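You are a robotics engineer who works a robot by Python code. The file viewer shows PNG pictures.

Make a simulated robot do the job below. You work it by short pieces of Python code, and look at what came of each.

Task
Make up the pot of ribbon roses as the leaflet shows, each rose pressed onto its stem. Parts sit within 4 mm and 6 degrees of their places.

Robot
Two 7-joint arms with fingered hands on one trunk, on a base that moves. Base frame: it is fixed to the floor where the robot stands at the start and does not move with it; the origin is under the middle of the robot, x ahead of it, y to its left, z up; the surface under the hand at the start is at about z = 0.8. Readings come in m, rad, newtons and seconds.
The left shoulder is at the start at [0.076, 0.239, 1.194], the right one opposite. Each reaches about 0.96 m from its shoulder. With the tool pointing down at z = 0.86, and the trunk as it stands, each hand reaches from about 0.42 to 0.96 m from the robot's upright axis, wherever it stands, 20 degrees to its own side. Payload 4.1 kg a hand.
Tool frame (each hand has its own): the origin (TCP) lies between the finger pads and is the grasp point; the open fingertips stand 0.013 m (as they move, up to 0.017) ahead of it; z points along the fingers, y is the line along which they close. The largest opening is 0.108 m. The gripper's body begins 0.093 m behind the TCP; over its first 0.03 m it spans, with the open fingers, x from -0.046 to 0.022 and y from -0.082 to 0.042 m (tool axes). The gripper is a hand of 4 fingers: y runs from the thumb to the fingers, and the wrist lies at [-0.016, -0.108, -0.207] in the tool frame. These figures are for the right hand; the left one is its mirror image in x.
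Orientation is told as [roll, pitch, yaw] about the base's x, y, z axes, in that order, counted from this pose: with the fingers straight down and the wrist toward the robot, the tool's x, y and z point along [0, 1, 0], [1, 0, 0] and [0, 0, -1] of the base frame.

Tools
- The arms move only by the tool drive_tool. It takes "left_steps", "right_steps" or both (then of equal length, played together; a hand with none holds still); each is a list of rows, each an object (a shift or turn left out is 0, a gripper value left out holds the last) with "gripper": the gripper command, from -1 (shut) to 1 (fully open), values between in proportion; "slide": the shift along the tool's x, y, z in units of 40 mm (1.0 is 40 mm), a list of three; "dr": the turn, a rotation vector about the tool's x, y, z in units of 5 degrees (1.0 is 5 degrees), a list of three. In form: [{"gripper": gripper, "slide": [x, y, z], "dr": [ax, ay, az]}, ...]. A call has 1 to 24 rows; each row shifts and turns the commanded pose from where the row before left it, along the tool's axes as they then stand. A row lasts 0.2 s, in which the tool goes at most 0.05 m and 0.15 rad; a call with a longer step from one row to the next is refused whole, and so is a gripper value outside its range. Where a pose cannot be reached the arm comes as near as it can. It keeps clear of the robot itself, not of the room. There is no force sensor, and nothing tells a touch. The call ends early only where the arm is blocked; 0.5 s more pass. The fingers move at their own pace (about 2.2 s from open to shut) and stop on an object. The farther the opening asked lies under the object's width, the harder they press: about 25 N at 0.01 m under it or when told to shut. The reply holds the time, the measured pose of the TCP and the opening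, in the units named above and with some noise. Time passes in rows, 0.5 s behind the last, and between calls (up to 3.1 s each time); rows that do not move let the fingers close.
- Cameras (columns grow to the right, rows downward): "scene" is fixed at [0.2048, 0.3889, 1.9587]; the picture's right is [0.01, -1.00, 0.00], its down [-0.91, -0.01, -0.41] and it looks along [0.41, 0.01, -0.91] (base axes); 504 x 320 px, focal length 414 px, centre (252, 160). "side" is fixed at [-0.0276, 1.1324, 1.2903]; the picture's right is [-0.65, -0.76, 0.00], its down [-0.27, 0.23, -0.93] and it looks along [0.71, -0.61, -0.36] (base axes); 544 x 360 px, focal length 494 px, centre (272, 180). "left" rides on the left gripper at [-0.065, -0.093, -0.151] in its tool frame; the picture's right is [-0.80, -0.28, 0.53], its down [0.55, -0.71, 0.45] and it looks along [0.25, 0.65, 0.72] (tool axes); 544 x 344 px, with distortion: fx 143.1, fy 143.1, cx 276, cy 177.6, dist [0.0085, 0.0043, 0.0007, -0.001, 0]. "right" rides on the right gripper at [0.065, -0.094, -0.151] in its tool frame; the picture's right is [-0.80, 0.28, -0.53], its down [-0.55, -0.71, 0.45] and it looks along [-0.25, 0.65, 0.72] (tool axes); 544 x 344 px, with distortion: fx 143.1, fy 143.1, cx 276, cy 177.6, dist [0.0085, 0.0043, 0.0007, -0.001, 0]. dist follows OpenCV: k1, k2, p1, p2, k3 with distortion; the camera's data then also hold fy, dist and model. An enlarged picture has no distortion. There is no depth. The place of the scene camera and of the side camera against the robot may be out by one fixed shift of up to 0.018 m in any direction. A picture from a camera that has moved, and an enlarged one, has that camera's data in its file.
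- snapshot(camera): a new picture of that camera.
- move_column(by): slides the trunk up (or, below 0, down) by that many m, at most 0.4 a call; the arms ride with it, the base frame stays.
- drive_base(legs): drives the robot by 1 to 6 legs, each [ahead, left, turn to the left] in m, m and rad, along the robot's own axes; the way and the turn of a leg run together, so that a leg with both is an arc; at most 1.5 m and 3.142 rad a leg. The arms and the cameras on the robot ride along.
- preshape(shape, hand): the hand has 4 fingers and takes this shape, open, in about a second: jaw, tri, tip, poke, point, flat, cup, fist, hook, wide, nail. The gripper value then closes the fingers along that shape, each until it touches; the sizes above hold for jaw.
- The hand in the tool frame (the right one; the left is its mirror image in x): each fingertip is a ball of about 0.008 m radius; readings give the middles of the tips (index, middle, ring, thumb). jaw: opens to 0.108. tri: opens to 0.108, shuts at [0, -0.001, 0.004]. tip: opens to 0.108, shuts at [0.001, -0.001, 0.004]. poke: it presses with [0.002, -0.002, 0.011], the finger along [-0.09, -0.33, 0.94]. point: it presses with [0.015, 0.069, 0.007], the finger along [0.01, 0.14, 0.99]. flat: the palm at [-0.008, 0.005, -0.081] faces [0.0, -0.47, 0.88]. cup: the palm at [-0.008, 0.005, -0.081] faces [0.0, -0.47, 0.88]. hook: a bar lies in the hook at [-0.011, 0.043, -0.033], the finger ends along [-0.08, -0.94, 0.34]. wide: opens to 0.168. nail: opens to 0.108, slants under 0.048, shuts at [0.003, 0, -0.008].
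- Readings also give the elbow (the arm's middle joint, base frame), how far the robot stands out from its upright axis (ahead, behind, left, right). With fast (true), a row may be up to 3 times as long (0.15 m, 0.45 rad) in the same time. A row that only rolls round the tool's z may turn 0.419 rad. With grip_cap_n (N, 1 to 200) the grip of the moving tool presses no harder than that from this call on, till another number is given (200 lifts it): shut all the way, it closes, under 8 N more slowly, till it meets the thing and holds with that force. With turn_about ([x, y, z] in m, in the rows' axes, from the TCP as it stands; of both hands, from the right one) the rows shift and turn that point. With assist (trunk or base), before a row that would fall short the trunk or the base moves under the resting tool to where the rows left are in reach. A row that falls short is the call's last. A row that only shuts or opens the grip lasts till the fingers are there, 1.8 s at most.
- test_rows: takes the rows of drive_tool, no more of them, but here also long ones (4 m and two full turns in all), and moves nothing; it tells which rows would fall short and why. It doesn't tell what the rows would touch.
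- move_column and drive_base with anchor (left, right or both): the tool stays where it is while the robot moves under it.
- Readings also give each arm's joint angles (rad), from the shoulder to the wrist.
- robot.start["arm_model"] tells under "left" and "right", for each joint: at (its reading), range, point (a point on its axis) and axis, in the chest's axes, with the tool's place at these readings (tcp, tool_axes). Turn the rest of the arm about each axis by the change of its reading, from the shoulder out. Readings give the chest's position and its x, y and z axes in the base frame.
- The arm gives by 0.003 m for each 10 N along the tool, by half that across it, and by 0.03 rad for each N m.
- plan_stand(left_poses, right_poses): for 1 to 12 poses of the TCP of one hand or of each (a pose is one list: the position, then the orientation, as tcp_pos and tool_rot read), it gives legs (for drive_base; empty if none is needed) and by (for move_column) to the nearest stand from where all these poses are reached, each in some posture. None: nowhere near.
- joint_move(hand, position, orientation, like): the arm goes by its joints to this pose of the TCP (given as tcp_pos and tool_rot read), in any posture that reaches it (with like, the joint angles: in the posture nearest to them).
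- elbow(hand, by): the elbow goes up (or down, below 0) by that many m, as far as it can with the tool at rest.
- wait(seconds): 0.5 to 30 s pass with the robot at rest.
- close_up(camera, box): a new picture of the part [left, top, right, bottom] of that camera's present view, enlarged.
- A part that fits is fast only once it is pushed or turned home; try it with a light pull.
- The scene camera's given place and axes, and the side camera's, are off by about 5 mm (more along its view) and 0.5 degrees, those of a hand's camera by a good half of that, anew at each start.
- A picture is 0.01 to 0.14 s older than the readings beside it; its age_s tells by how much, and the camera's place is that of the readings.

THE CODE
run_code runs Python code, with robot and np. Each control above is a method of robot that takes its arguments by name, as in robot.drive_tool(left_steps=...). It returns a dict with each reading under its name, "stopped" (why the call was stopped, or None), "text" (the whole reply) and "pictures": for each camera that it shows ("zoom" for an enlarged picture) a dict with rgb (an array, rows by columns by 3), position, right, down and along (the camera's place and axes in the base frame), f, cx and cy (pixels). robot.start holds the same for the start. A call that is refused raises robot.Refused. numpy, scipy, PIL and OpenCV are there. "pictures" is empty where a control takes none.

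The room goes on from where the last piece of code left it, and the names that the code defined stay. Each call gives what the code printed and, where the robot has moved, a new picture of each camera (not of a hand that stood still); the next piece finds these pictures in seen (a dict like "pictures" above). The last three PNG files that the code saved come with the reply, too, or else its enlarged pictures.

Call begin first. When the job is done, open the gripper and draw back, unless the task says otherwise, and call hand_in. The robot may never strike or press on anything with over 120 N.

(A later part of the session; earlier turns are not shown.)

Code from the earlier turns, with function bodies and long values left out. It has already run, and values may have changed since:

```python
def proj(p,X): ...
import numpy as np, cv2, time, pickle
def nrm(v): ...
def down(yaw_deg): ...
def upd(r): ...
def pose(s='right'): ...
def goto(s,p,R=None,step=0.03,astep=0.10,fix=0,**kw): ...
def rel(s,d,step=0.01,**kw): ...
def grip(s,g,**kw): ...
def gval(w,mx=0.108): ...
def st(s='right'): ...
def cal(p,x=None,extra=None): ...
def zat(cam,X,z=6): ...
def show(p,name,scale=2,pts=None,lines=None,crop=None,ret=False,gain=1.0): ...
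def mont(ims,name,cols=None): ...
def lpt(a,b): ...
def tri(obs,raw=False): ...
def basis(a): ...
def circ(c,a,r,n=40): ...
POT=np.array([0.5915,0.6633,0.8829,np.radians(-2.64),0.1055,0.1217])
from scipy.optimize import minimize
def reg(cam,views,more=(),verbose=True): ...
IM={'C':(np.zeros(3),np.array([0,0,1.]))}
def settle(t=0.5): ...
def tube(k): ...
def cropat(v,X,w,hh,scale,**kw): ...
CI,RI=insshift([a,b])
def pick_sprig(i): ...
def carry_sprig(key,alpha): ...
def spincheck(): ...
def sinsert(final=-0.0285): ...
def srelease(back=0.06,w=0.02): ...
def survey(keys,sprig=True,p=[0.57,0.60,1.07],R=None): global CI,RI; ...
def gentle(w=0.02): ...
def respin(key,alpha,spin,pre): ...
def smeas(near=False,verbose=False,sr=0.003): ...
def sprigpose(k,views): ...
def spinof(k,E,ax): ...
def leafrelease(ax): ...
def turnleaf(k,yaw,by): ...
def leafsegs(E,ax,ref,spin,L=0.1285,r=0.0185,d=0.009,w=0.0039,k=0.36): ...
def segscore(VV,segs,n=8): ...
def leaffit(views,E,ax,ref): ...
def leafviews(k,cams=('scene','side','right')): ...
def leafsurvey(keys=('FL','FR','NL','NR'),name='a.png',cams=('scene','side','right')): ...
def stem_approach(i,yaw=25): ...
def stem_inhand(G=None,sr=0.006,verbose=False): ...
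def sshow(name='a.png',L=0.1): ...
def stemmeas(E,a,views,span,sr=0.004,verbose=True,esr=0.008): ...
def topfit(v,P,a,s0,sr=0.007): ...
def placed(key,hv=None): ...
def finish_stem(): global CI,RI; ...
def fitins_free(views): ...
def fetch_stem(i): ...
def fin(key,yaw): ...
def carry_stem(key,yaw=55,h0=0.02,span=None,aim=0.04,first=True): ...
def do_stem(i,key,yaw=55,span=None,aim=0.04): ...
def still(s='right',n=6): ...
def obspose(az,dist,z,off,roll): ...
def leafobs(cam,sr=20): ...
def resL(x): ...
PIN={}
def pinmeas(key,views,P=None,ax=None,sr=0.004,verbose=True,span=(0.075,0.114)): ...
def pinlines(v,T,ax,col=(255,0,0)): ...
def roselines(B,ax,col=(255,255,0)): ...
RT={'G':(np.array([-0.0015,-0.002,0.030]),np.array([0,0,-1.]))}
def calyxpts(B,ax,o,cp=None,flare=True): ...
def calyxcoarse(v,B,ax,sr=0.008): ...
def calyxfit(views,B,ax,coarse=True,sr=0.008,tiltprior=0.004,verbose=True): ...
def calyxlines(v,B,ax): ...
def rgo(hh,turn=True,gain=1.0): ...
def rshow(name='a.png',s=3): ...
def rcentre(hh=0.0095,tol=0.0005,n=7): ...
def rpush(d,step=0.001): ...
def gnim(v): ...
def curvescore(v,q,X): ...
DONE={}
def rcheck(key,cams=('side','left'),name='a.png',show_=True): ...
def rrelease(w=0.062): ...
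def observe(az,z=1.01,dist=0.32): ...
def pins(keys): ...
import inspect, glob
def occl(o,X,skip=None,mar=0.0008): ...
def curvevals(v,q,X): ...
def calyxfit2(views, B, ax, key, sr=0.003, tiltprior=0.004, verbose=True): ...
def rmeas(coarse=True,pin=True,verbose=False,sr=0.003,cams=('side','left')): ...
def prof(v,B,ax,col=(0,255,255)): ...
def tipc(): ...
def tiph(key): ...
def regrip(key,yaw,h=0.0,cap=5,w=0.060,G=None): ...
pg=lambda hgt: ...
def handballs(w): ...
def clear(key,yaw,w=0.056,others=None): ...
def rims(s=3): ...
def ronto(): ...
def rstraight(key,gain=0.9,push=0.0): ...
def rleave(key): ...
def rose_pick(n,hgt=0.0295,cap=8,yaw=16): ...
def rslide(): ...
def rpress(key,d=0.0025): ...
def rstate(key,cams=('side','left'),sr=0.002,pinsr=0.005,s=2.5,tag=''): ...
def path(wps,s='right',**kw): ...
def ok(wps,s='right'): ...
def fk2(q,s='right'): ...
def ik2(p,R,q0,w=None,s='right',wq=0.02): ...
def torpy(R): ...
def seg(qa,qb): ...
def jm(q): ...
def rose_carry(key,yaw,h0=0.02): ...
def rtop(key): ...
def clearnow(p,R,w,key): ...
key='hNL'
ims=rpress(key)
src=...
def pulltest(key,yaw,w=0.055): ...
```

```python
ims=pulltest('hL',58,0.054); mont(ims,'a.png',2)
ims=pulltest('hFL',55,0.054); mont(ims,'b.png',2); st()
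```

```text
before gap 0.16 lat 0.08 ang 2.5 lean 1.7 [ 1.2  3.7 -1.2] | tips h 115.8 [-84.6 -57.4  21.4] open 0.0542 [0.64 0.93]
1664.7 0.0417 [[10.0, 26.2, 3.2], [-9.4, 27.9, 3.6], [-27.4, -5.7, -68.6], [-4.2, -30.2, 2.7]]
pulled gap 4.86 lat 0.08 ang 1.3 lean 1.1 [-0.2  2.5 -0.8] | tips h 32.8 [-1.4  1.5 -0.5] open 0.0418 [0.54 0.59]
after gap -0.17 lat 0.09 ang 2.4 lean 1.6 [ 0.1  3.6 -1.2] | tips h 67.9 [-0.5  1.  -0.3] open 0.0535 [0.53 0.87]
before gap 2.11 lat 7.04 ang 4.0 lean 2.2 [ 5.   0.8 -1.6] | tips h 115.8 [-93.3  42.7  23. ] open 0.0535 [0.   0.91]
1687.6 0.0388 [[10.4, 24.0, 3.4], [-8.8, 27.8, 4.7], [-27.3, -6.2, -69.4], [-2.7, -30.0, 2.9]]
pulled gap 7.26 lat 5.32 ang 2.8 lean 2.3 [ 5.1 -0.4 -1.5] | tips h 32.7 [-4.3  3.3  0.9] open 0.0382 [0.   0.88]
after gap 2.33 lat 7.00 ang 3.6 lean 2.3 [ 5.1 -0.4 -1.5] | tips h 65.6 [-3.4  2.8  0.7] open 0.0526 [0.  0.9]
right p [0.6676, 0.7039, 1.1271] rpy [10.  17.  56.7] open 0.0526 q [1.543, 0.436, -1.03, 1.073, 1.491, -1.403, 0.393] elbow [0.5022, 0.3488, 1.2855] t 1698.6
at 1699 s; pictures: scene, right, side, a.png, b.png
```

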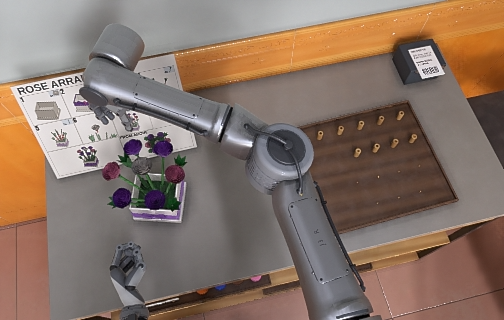

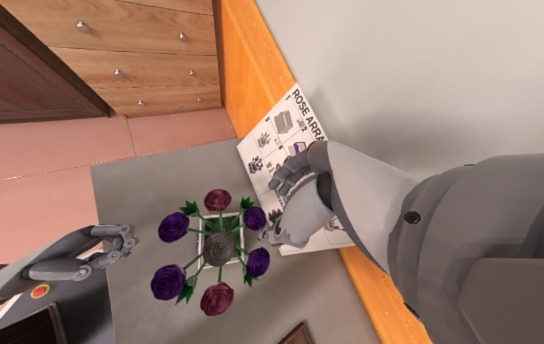

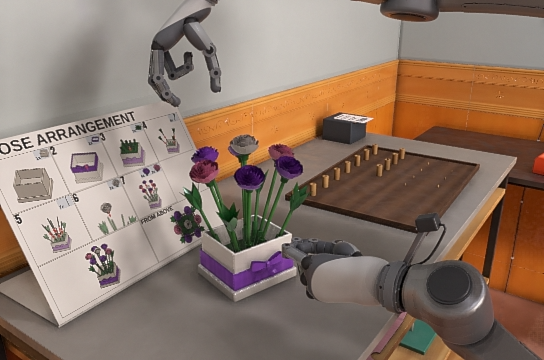

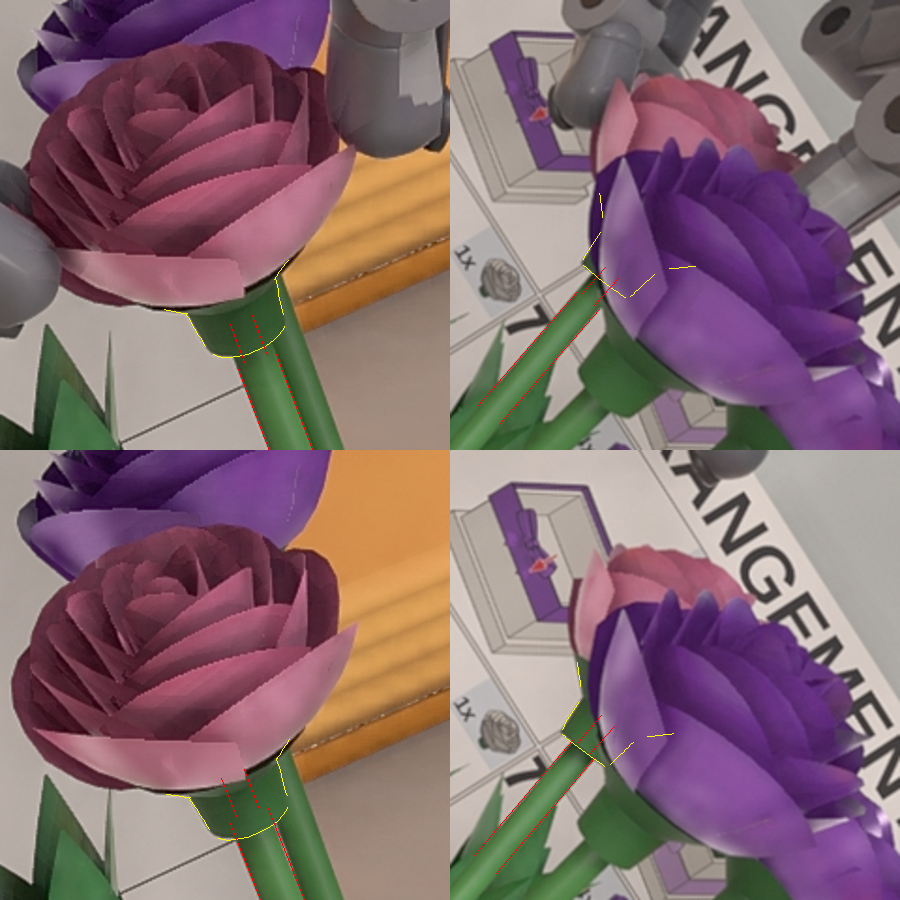

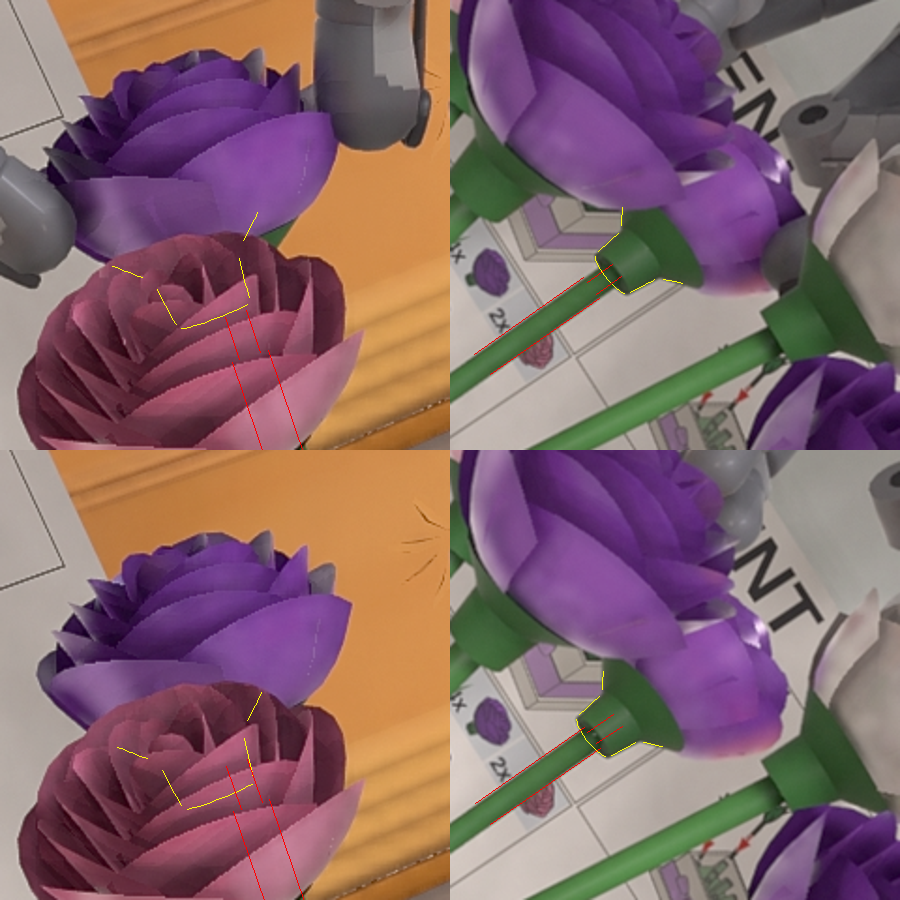

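```python
DONE['hFL']=PIN['hFL']
ims=pulltest('hNR',45,0.054); mont(ims,'a.png',2)
ims=pulltest('hR',38,0.054); mont(ims,'b.png',2); DONE['hR']=PIN['hR']; st()
```

```text
before gap 0.57 lat 0.50 ang 5.5 lean 2.1 [-4.  -2.6 -1.6] | tips h 74.4 [159.1  84.1  62.8] open 0.0526 [0.67 0.82]
1711.5 0.0411 [[10.1, 27.1, 3.7], [-10.6, 27.4, 3.1], [-27.0, -5.6, -68.8], [-2.2, -30.2, 3.6]]
pulled gap 5.63 lat 0.47 ang 7.3 lean 1.5 [-2.7 -1.8 -1. ] | tips h 33.1 [-1.3  1.2 -0.2] open 0.0411 [0.58 0.86]
after gap 0.43 lat 0.37 ang 4.8 lean 1.8 [-3.7 -1.5 -1.3] | tips h 66.9 [0.4 1.1 0.3] open 0.0536 [0.58 0.87]
before gap 0.55 lat 1.83 ang 6.8 lean 2.2 [ 0.5 -5.  -1.6] | tips h 116.3 [-75.3  67.7  23. ] open 0.0536 [0.75 0.84]
1733.9 0.04 [[9.1, 24.2, 3.6], [-10.5, 26.8, 3.8], [-27.2, -5.9, -69.5], [-2.8, -30.5, 2.7]]
pulled gap 5.20 lat 1.17 ang 1.0 lean 2.3 [-3.  -4.2 -1.5] | tips h 32.4 [0.1 2.8 1. ] open 0.04 [0.18 0.83]
after gap 0.81 lat 0.35 ang 2.6 lean 2.1 [-0.1 -4.7 -1.5] | tips h 68.5 [-3.6  3.1  1. ] open 0.0534 [0.62 0.82]
right p [0.582, 0.5735, 1.1255] rpy [ 15.1 -12.1  36.3] open 0.0534 q [1.101, 0.988, -0.981, 2.234, 0.764, -1.162, 1.333] elbow [0.4935, 0.0974, 1.2135] t 1744.3
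at 1744 s; pictures: scene, right, side, a.png, b.png
```

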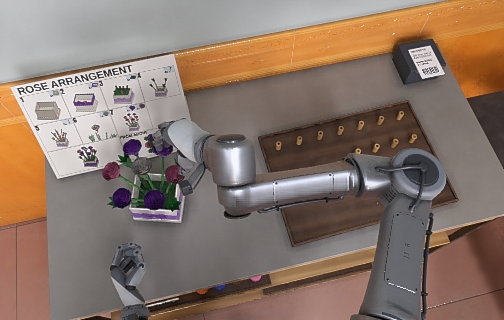

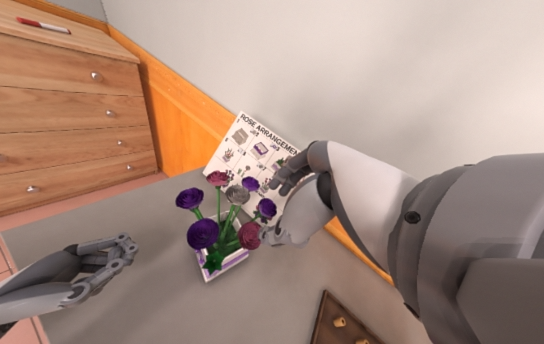

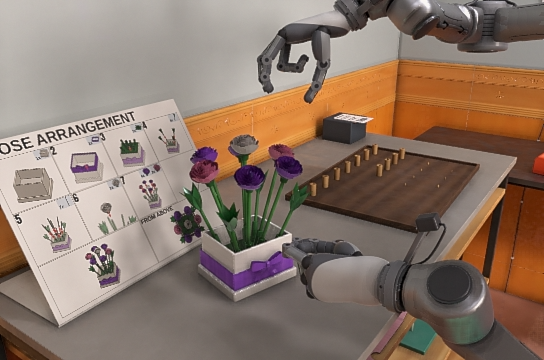

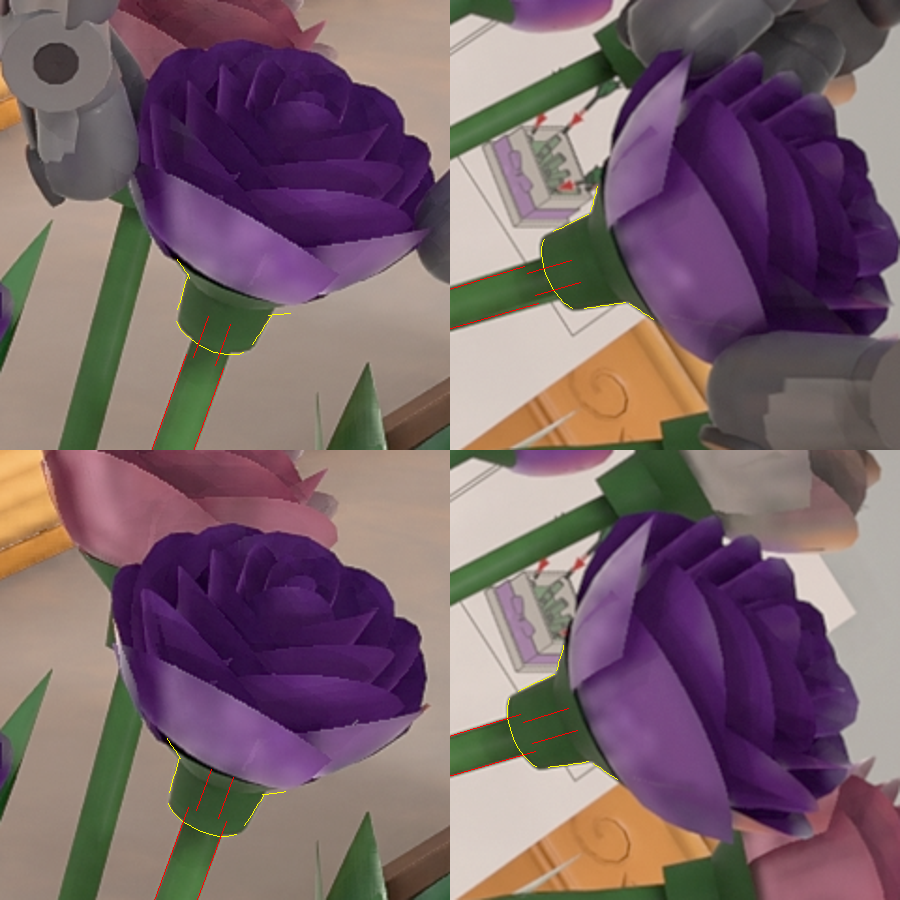

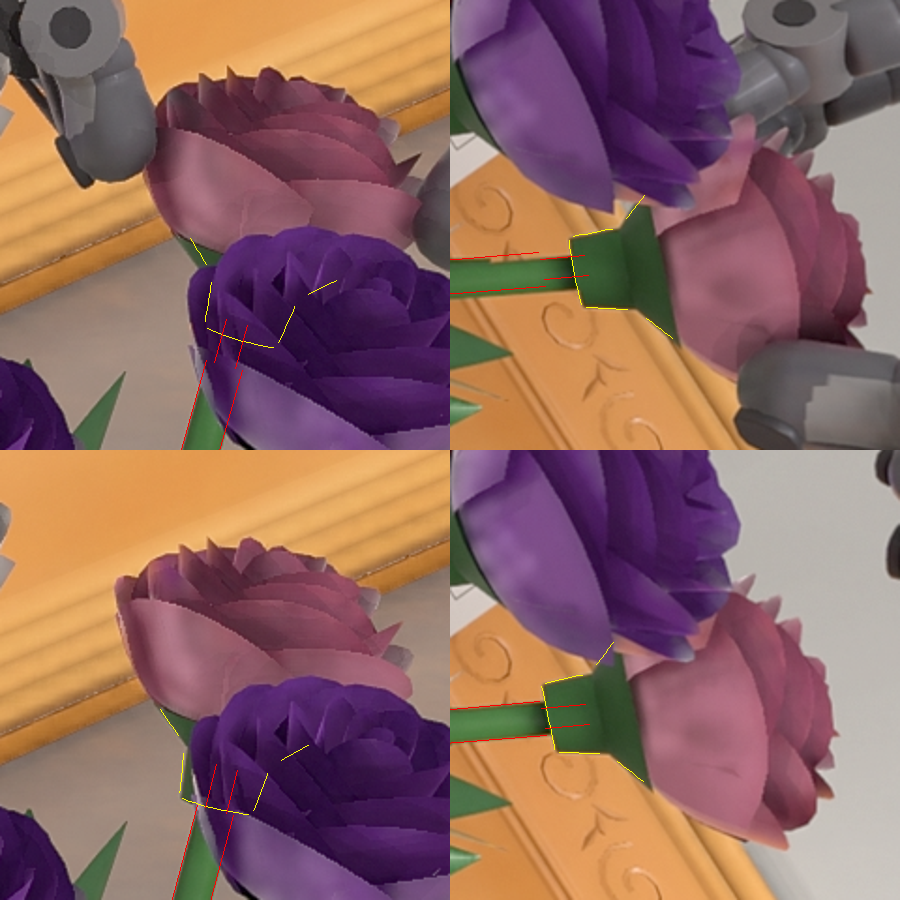

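```python
path([([0.60,0.40,1.14],down(33)),([0.60,0.25,1.10],down(15))],step=0.035); still()
for az in (140,150,160,200,215,230,245):
    pO,RO=obspose(az,0.35,0.985,24,30); print(az,pO.round(3),round(np.linalg.norm((pO-CI)[:2]),3),ok([(pO,RO)],'left'))
st('left')
```

```text
140 [0.459 0.78  0.913] 0.176 ok
150 [0.441 0.755 0.913] 0.176 ok
160 [0.427 0.728 0.913] 0.176 ok
200 [0.424 0.608 0.913] 0.176 left hand would fall short: row 1 (row 1: joint 7 at its end (1 is at the shoulder); short by 0.021 m and 0.122 rad; another posture of the arm reaches the last pose; wit
215 [0.444 0.566 0.913] 0.176 left hand would fall short: row 1 (row 1: joint 7 at its end (1 is at the shoulder); short by 0.047 m and 0.279 rad; another posture of the arm reaches the last pose; wit
230 [0.474 0.532 0.913] 0.176 left hand would fall short: row 1 (row 1: joint 7 at its end (1 is at the shoulder); short by 0.077 m and 0.489 rad; the last pose is in reach with the trunk moved by -0.
245 [0.512 0.506 0.913] 0.176 left hand would fall short: row 1 (row 1: joint 7 at its end (1 is at the shoulder); short by 0.106 m and 0.681 rad; the last pose is in reach with the trunk moved by -0.
left p [0.4381, 0.6578, 0.9279] rpy [-85.2   6.6  64.5] open 0.0001 q [-0.204, 0.168, -0.621, 1.951, -0.988, -0.473, 2.628] elbow [-0.1234, 0.6822, 0.8766] t 1749.6
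at 1750 s; pictures: scene, right, side
```

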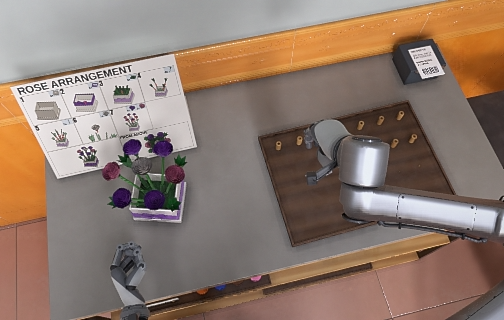

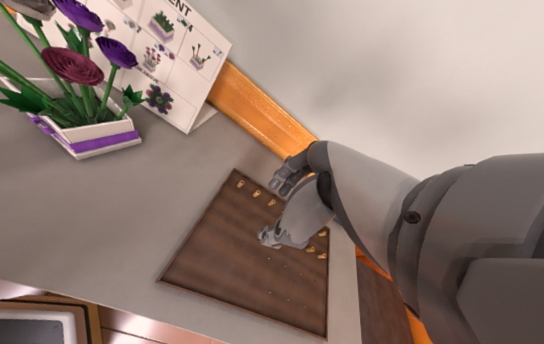

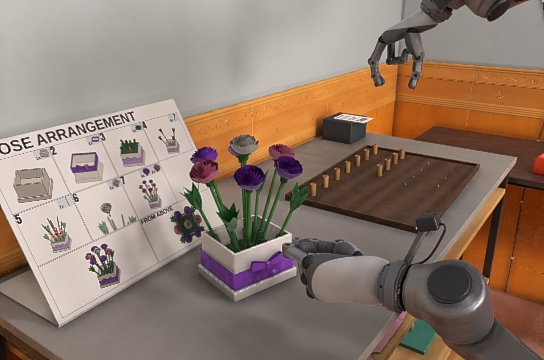

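```python
SV={k:[] for k in PIN}
for az in (190,175,160,145):
    observe(az,z=0.985,dist=0.35); settle()
    vs={k:zat('left',PIN[k][0]+PIN[k][1]*0.003,6) for k in PIN}; reg('left',list(vs.values()),verbose=False)
    for k in PIN: SV[k].append(vs[k])
    st('left')
for k in PIN: SV[k].append(zat('side',PIN[k][0],6))
KS=['hNR','hNL','hL','hR']
mont([cropat(v,PIN[k][0]+PIN[k][1]*0.008,130,130,2.2,gain=1.3) for k in KS for v in SV[k]],'a.png',5)
mont([cropat(v,PIN[k][0]+PIN[k][1]*0.008,130,130,2.2,gain=1.3) for k in ['hFL','hFR','C'] for v in SV[k]],'b.png',5)
```

```text
Traceback (most recent call last):
  File "code185", line 3, in <module>
    observe(az,z=0.985,dist=0.35); settle()
    ~~~~~~~^^^^^^^^^^^^^^^^^^^^^^
  File "code113", line 3, in observe
    pO,RO=obspose(az,dist,z,24,30); path([(pO,RO)],s='left',step=0.012,astep=0.05); still('left')
                                    ~~~~^^^^^^^^^^^^^^^^^^^^^^^^^^^^^^^^^^^^^^^^^^
RuntimeError: left hand would fall short: row 1 (row 1: joint 7 at its end (1 is at the shoulder); short by 0.007 m and 0.035 rad; another posture of the arm reaches the last pose; with assist the robot looks for a place from which the rows are in reach)
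left fingertips at the last pose, as now bent (base frame): [[0.401, 0.653, 0.919], [0.355, 0.65, 0.902], [0.348, 0.648, 0.886], [0.389, 0.674, 0.92]]
at 1750 s; pictures: scene, side
```

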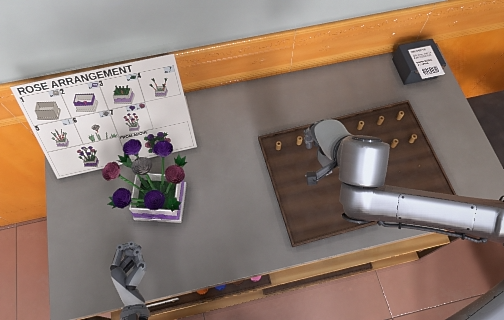

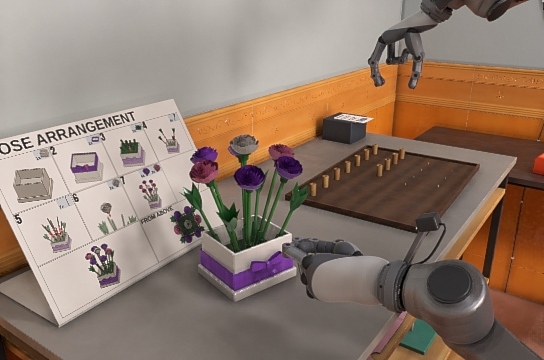

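```python
SV={k:[] for k in PIN}
for az,dist in ((183,0.33),(170,0.34),(157,0.35),(144,0.35)):
    try: observe(az,z=0.988,dist=dist); settle()
    except RuntimeError as e: print(az,str(e)[:150]); continue
    vs={k:zat('left',PIN[k][0]+PIN[k][1]*0.003,6) for k in PIN}; reg('left',list(vs.values()),verbose=False)
    for k in PIN: SV[k].append(vs[k])
    st('left')
for k in PIN: SV[k].append(zat('side',PIN[k][0],6))
KS=['hNR','hNL','hL','hR']; n_=len(SV['C'])
mont([cropat(v,PIN[k][0]+PIN[k][1]*0.008,130,130,2.2,gain=1.3) for k in KS for v in SV[k]],'a.png',n_)
mont([cropat(v,PIN[k][0]+PIN[k][1]*0.008,130,130,2.2,gain=1.3) for k in ['hFL','hFR','C'] for v in SV[k]],'b.png',n_)
```

```text
left p [0.4352, 0.6601, 0.9146] rpy [-89.4   4.2  64.3] open 0.0001 q [-0.316, -0.028, -0.408, 1.84, -1.312, -0.122, 2.81] elbow [-0.1291, 0.6032, 0.8842] t 1752.0
left p [0.4276, 0.6965, 0.9137] rpy [-89.2   4.5  51.2] open 0.0001 q [-0.188, 0.314, -0.485, 1.873, -0.866, -0.091, 2.683] elbow [-0.1359, 0.7415, 0.889] t 1755.5
left p [0.4304, 0.7371, 0.9158] rpy [-89.4   4.4  38. ] open 0.0001 q [-0.059, 0.559, -0.515, 1.798, -0.559, 0.115, 2.623] elbow [-0.1204, 0.8373, 0.9183] t 1758.5
left p [0.448, 0.771, 0.9122] rpy [-89.3   4.2  25. ] open 0.0001 q [0.124, 0.703, -0.59, 1.588, -0.435, 0.41, 2.67] elbow [-0.0723, 0.9046, 0.9569] t 1761.5
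at 1762 s; pictures: scene, left, side, a.png, b.png
```

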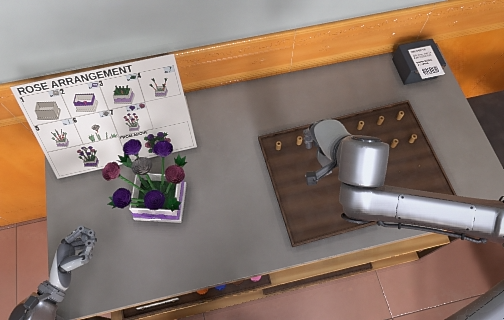

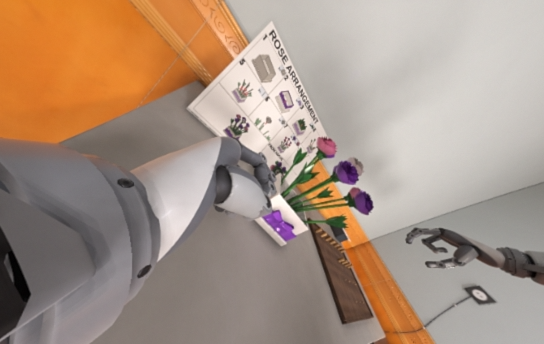

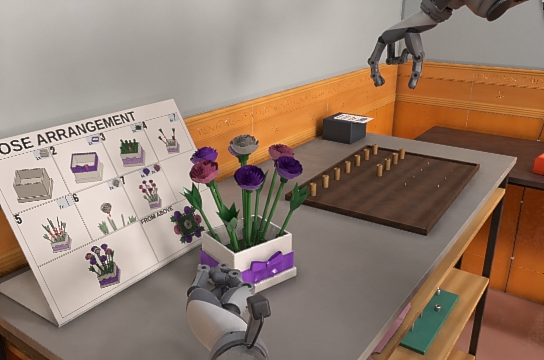

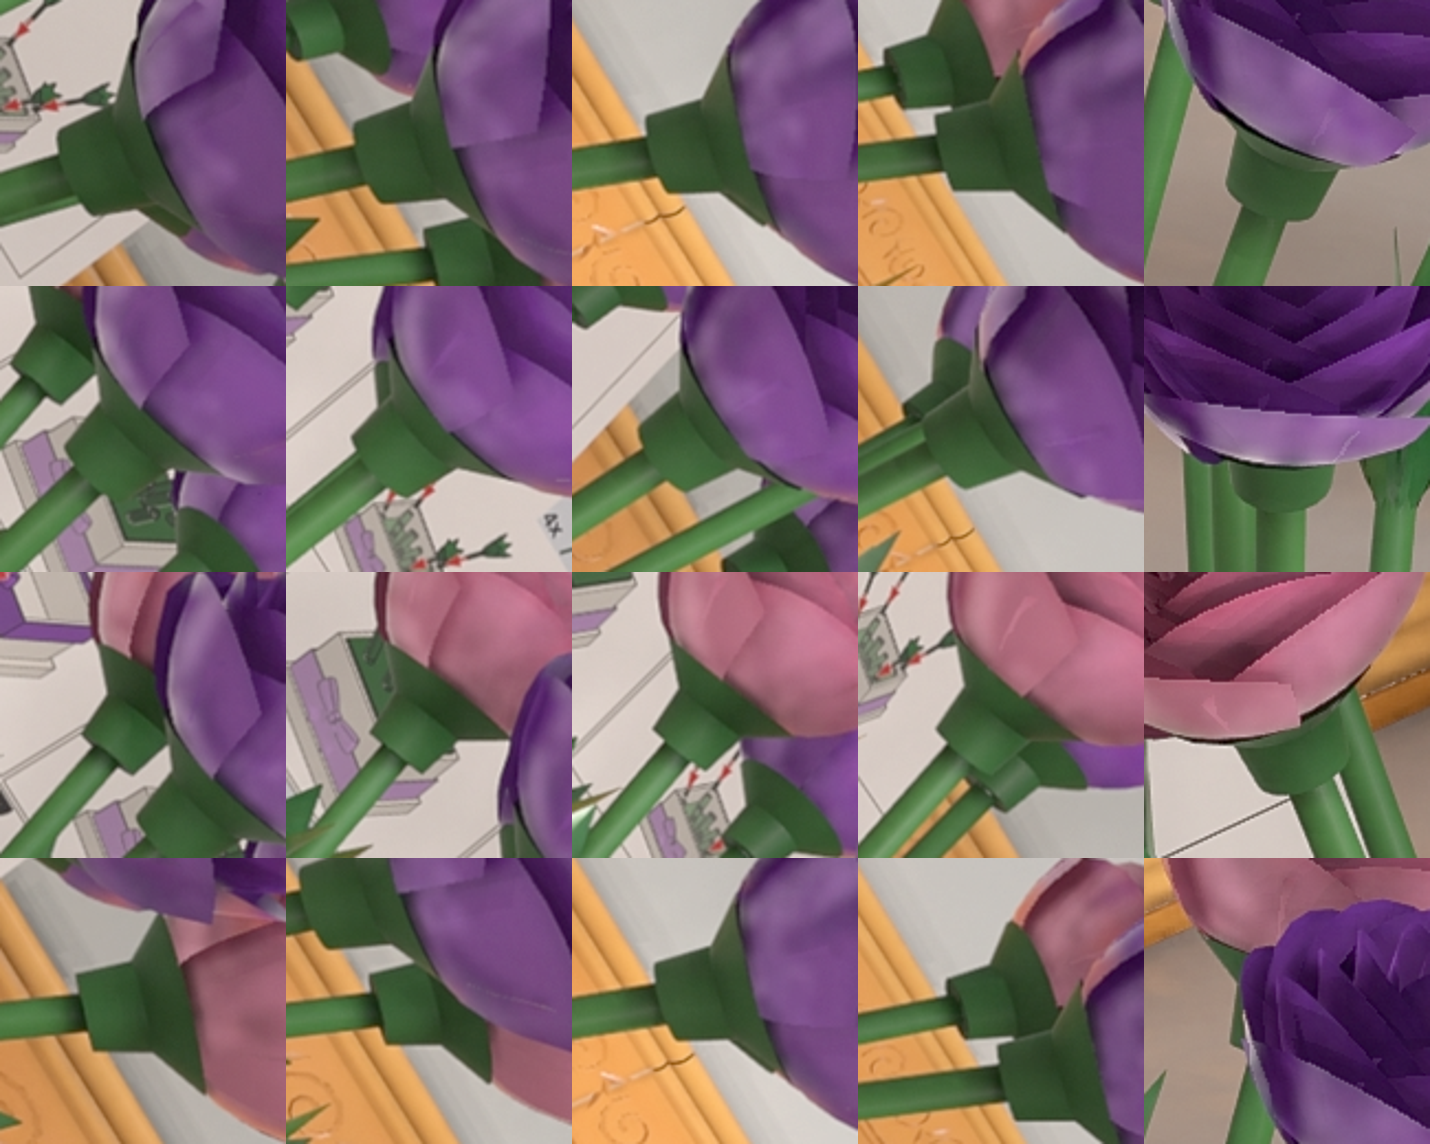

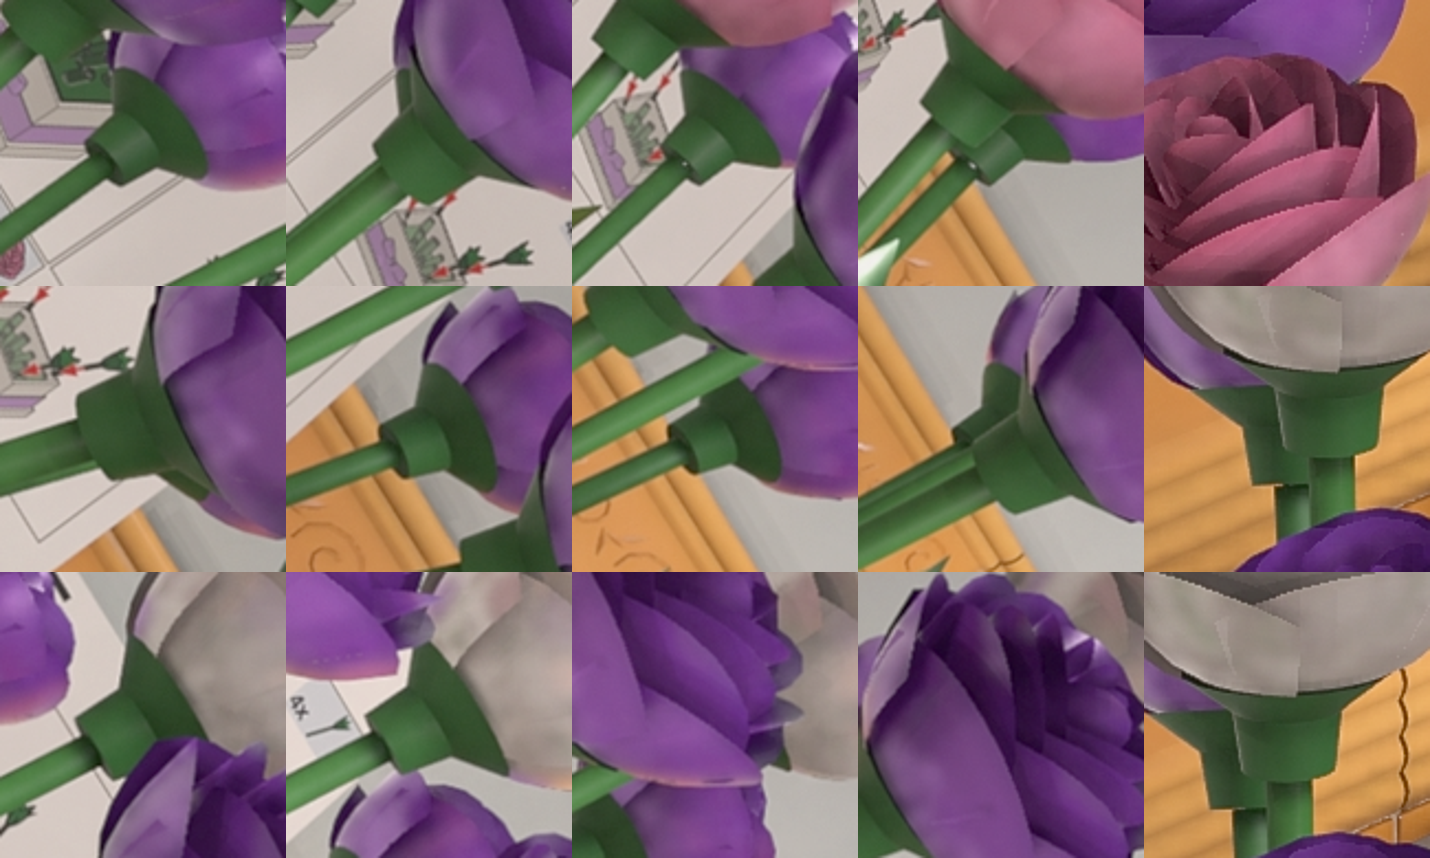

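```python
for k in PIN: DONE[k]=PIN[k]
def multifit(key):
    T,at=PIN[key]; VV=[]
    for v in SV[key]:
        q=cal(v); M=[~occl(q['position'],X,key,mar=0.0015) for X in calyxpts(T,at,q['position'])]
        if np.mean(np.concatenate(M))>0.45: VV.append((v,q,M))
    def sc(i,b,a):
        v,q,M=VV[i]; z=np.concatenate([curvevals(v,q,X)[m] for X,m in zip(calyxpts(b,a,q['position']),M)]); return z.sum()/54
    Bs=[]; fr=[]
    for i,(v,q,M) in enumerate(VV):
        d=nrm(q['position']-T); n=nrm(np.cross(at,d)); u=np.cross(d,n); fr.append((n,u)); g=np.arange(-0.0042,0.0043,0.0003); g2=np.arange(-0.003,0.0031,0.0003)
        _,x,y=max((sc(i,T+x*n+y*u,at),x,y) for x in g for y in g2); Bs.append(T+x*n+y*u)
    u_,w_=basis(at); a=at.copy()
    for it in range(5):
        for i in range(len(VV)):
            n,u=fr[i]; r=minimize(lambda y:-sc(i,Bs[i]+(y[0]*n+y[1]*u)*3e-4,a),np.zeros(2),method='Nelder-Mead',options=dict(initial_simplex=np.array([[0,0],[.7,0],[0,.7]]),xatol=.05,fatol=1e-4)); Bs[i]=Bs[i]+(r.x[0]*n+r.x[1]*u)*3e-4
        mk=lambda y:nrm(a+(y[0]*u_+y[1]*w_)*0.02)
        r=minimize(lambda y:-sum(sc(i,Bs[i]+0.004*(a-mk(y)),mk(y)) for i in range(len(VV))),np.zeros(2),method='Nelder-Mead',options=dict(initial_simplex=np.array([[0,0],[1,0],[0,1.]]),xatol=.05,fatol=1e-4))
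        a2=mk(r.x); Bs=[b+0.004*(a-a2) for b in Bs]; a=a2
    B,e=tri([(VV[i][0],proj(VV[i][1],Bs[i])[0]) for i in range(len(VV))]); m_,a_=tube(key); st_=nrm(B-(m_-a_*0.016))
    print(key,'views',len(VV),'res',e.round(1),'height over mouth %.1f'%((np.linalg.norm(B-(m_-a_*0.016))-0.016)*1000),'rose-stem %.1f deg'%np.degrees(np.arccos(a@st_)),'stem-tube %.1f'%np.degrees(np.arccos(st_@a_)),'rose-tube %.1f'%np.degrees(np.arccos(a@a_)),np.round([sc(i,Bs[i],a) for i in range(len(VV))],2))
    return [cropat(VV[i][0],T+at*0.008,130,130,2.2,gain=1.3,lines=calyxlines(VV[i][0],Bs[i],a)) for i in range(len(VV))]
R_={k:multifit(k) for k in PIN}
mont(R_['hNR']+R_['hNL'],'a.png',5)
```

```text
C views 3 res [0.3 0.2 0.2] height over mouth 118.3 rose-stem 2.8 deg stem-tube 3.0 rose-tube 0.8 [0.59 0.68 0.7 ]
hFR views 3 res [0.2 0.2 0.1] height over mouth 119.0 rose-stem 3.3 deg stem-tube 2.6 rose-tube 5.8 [0.9  0.6  0.48]
hR views 3 res [0.6 0.1 0.5] height over mouth 118.6 rose-stem 0.4 deg stem-tube 2.4 rose-tube 2.0 [0.88 0.75 0.7 ]
hFL views 3 res [0.2 0.1 0.1] height over mouth 118.9 rose-stem 3.7 deg stem-tube 2.4 rose-tube 5.9 [0.88 0.98 0.48]
hNR views 5 res [1.  0.1 0.4 0.4 0.3] height over mouth 118.1 rose-stem 2.4 deg stem-tube 1.8 rose-tube 2.9 [0.68 0.77 0.77 0.76 0.64]
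hL views 5 res [0.5 0.3 0.3 0.2 0. ] height over mouth 118.1 rose-stem 1.1 deg stem-tube 1.8 rose-tube 2.7 [0.8  0.65 0.89 0.56 0.62]
hNL views 5 res [0.6 0.1 0.3 0.3 0.5] height over mouth 117.7 rose-stem 1.2 deg stem-tube 1.1 rose-tube 2.3 [0.57 0.71 0.77 0.61 0.63]
at 1762 s; pictures: a.png
```

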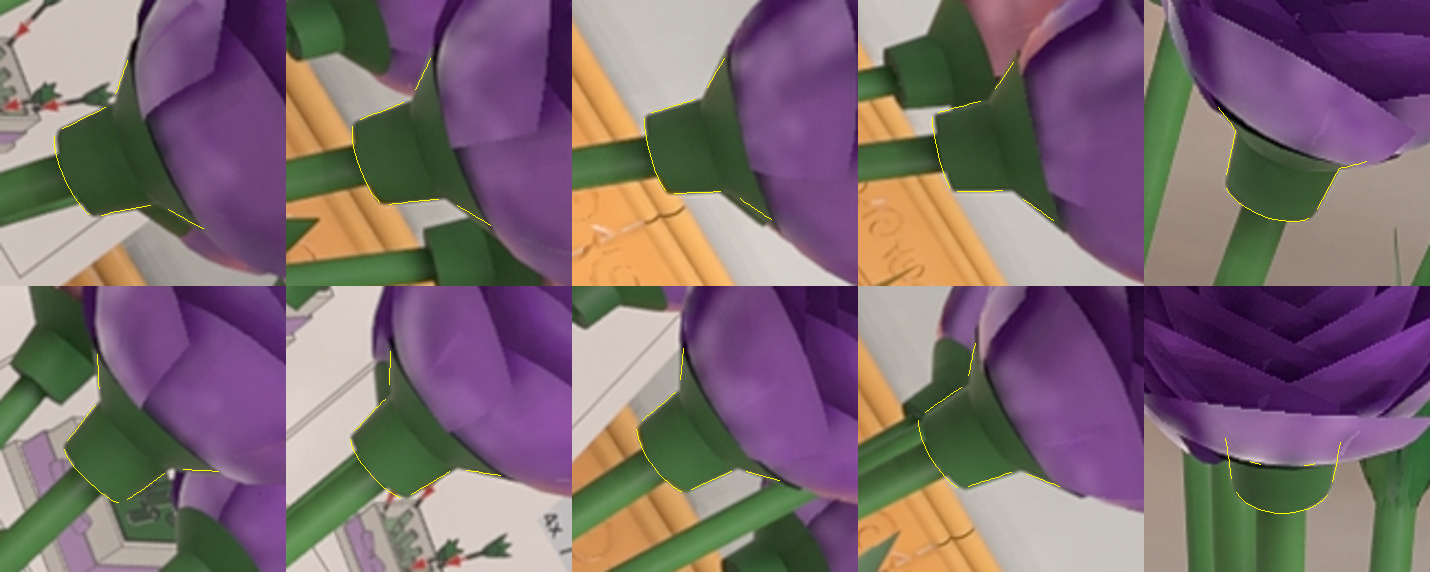

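```python
pL,RL=pose('left'); back=nrm(np.r_[(pL-CI)[:2],0])
w=[(pL+back*0.05+[0,0,0.03],RL),(pL+back*0.13+[0,0,0.09],RL)]; print(ok(w,'left'))
path(w,s='left',step=0.02); st('left')
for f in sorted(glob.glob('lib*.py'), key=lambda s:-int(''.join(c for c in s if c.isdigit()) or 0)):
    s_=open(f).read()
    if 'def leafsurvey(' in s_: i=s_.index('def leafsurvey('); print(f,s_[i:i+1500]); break
v1=zat('scene',CI+[0,0,0.06],3.2); v2=zat('side',CI+[0,0,0.03],2.0); v3=zat('side',lpt(0.78,0.2),6); v4=zat('side',lpt(0.3,0.2),6)
mont([show(x,None,1.3,ret=True,gain=1.25) for x in (v1,v2,v3,v4)],'a.png',2)
```

```text
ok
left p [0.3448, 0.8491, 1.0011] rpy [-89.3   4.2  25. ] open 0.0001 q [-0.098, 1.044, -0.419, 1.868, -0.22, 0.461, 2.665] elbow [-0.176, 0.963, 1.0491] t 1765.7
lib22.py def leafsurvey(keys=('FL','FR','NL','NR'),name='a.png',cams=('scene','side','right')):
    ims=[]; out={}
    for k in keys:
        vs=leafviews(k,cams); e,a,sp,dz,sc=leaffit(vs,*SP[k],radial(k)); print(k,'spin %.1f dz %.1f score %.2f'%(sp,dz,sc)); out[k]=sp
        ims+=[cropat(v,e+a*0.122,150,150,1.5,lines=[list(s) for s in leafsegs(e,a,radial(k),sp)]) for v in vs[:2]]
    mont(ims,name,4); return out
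at 1766 s; pictures: scene, left, side, a.png
```

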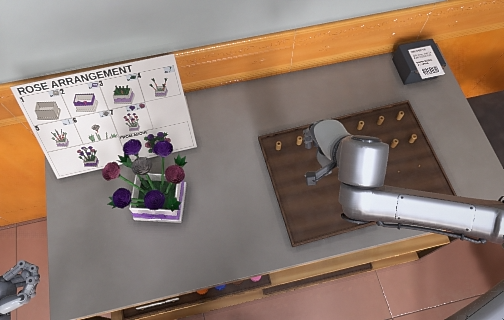

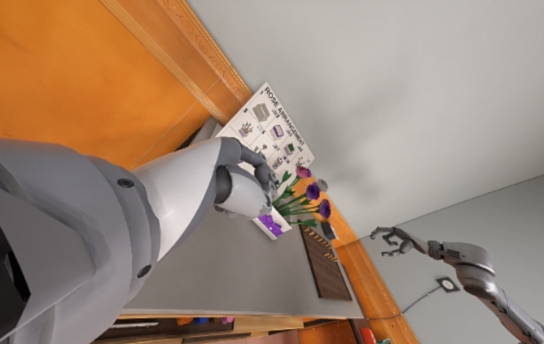

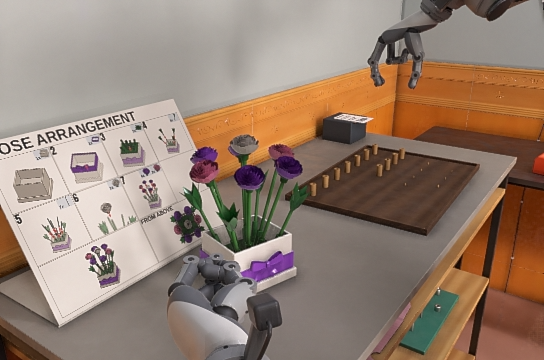

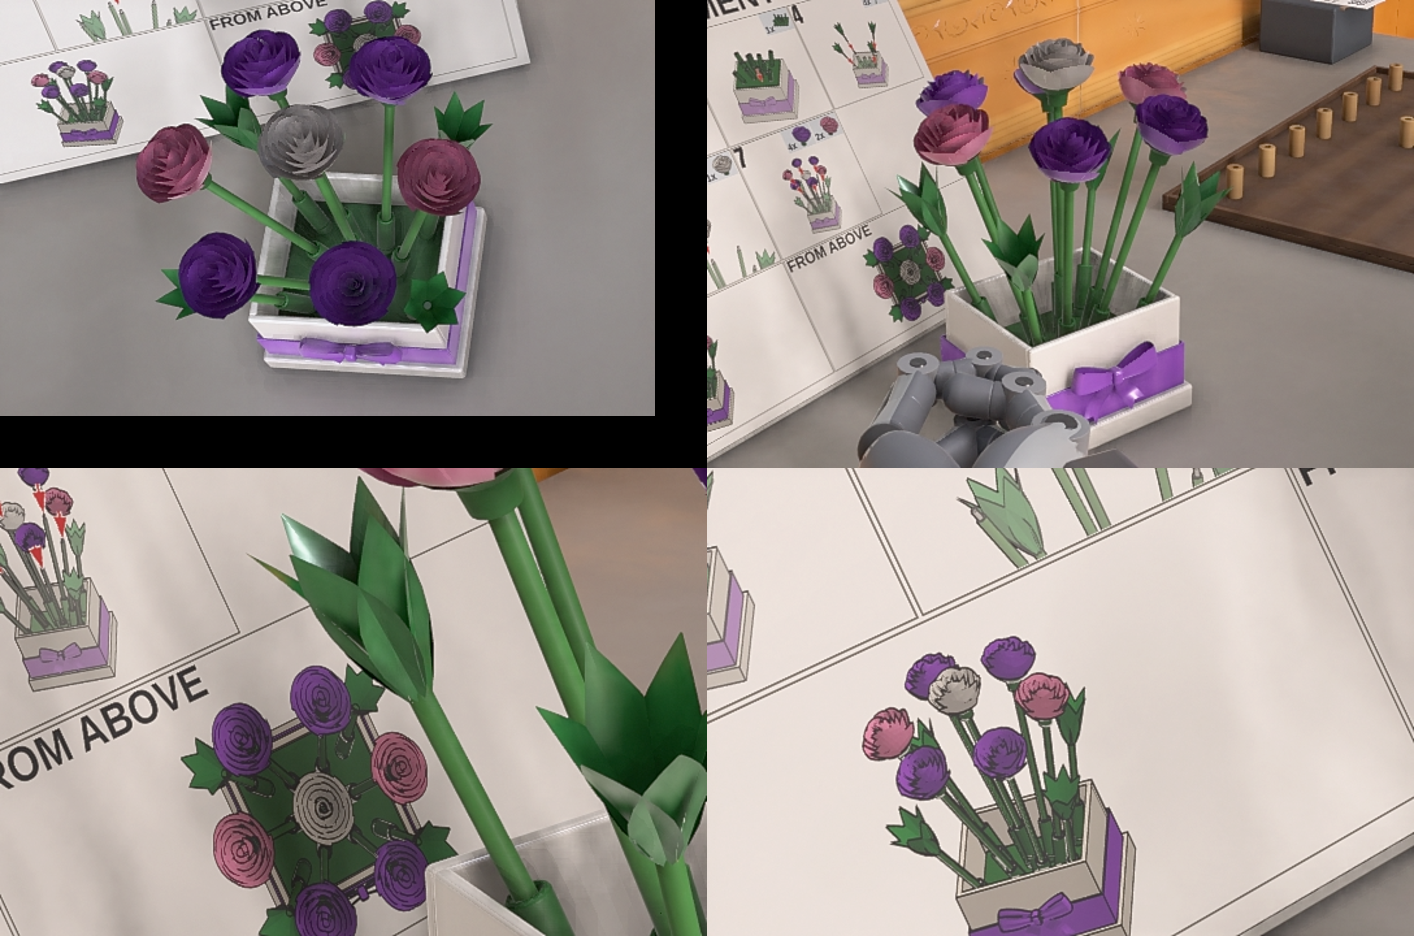

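```python
pL,RL=pose('left')
w=[(pL+np.array([-0.03,0.08,0.04]),RL)]; print(ok(w,'left'))
try: path(w,s='left',step=0.02)
except RuntimeError as e: print(e)
upd(robot.preshape(shape='jaw',hand='left')); grip('left',1.0)
path([([0.52,0.15,1.10],down(10))],step=0.03); grip('right',1.0,grip_cap_n=25); settle(2.0); st(); st('left')
try: print(leafsurvey(name='b.png',cams=('scene','side')))
except Exception as e: print('leafsurvey',repr(e))
L=[(circ(tube(k)[0],tube(k)[1],0.0045),(255,0,0)) for k in IM]
print(POT)
v=zat('side',CI+[0,0,-0.045],3.6)
show(v,'a.png',2.0,lines=L,gain=1.3)
```

```text
ok
right p [0.5204, 0.1485, 1.1002] rpy [ 0.1 -0.2  9.9] open 0.1055 q [0.155, 2.47, -0.826, 2.512, 0.344, -0.316, 1.993] elbow [0.2064, -0.0254, 1.5422] t 1775.3
left p [0.3162, 0.9305, 1.0407] rpy [-89.3   4.2  25. ] open 0.1048 q [-0.143, 1.21, -0.328, 1.782, -0.059, 0.635, 2.656] elbow [-0.1939, 0.9913, 1.108] t 1775.3
FL spin 14.7 dz 1.9 score 0.80
FR spin 15.0 dz 1.2 score 0.67
NL spin -15.0 dz 1.5 score 0.66
NR spin 1.6 dz 2.5 score 0.75
{'FL': np.float64(14.65195342558252), 'FR': np.float64(14.961929131702163), 'NL': np.float64(-15.044804120645487), 'NR': np.float64(1.6012235692349428)}
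[ 0.5915  0.6633  0.8829 -0.0461  0.1055  0.1217]
at 1775 s; pictures: scene, right, left, side, b.png, a.png
```

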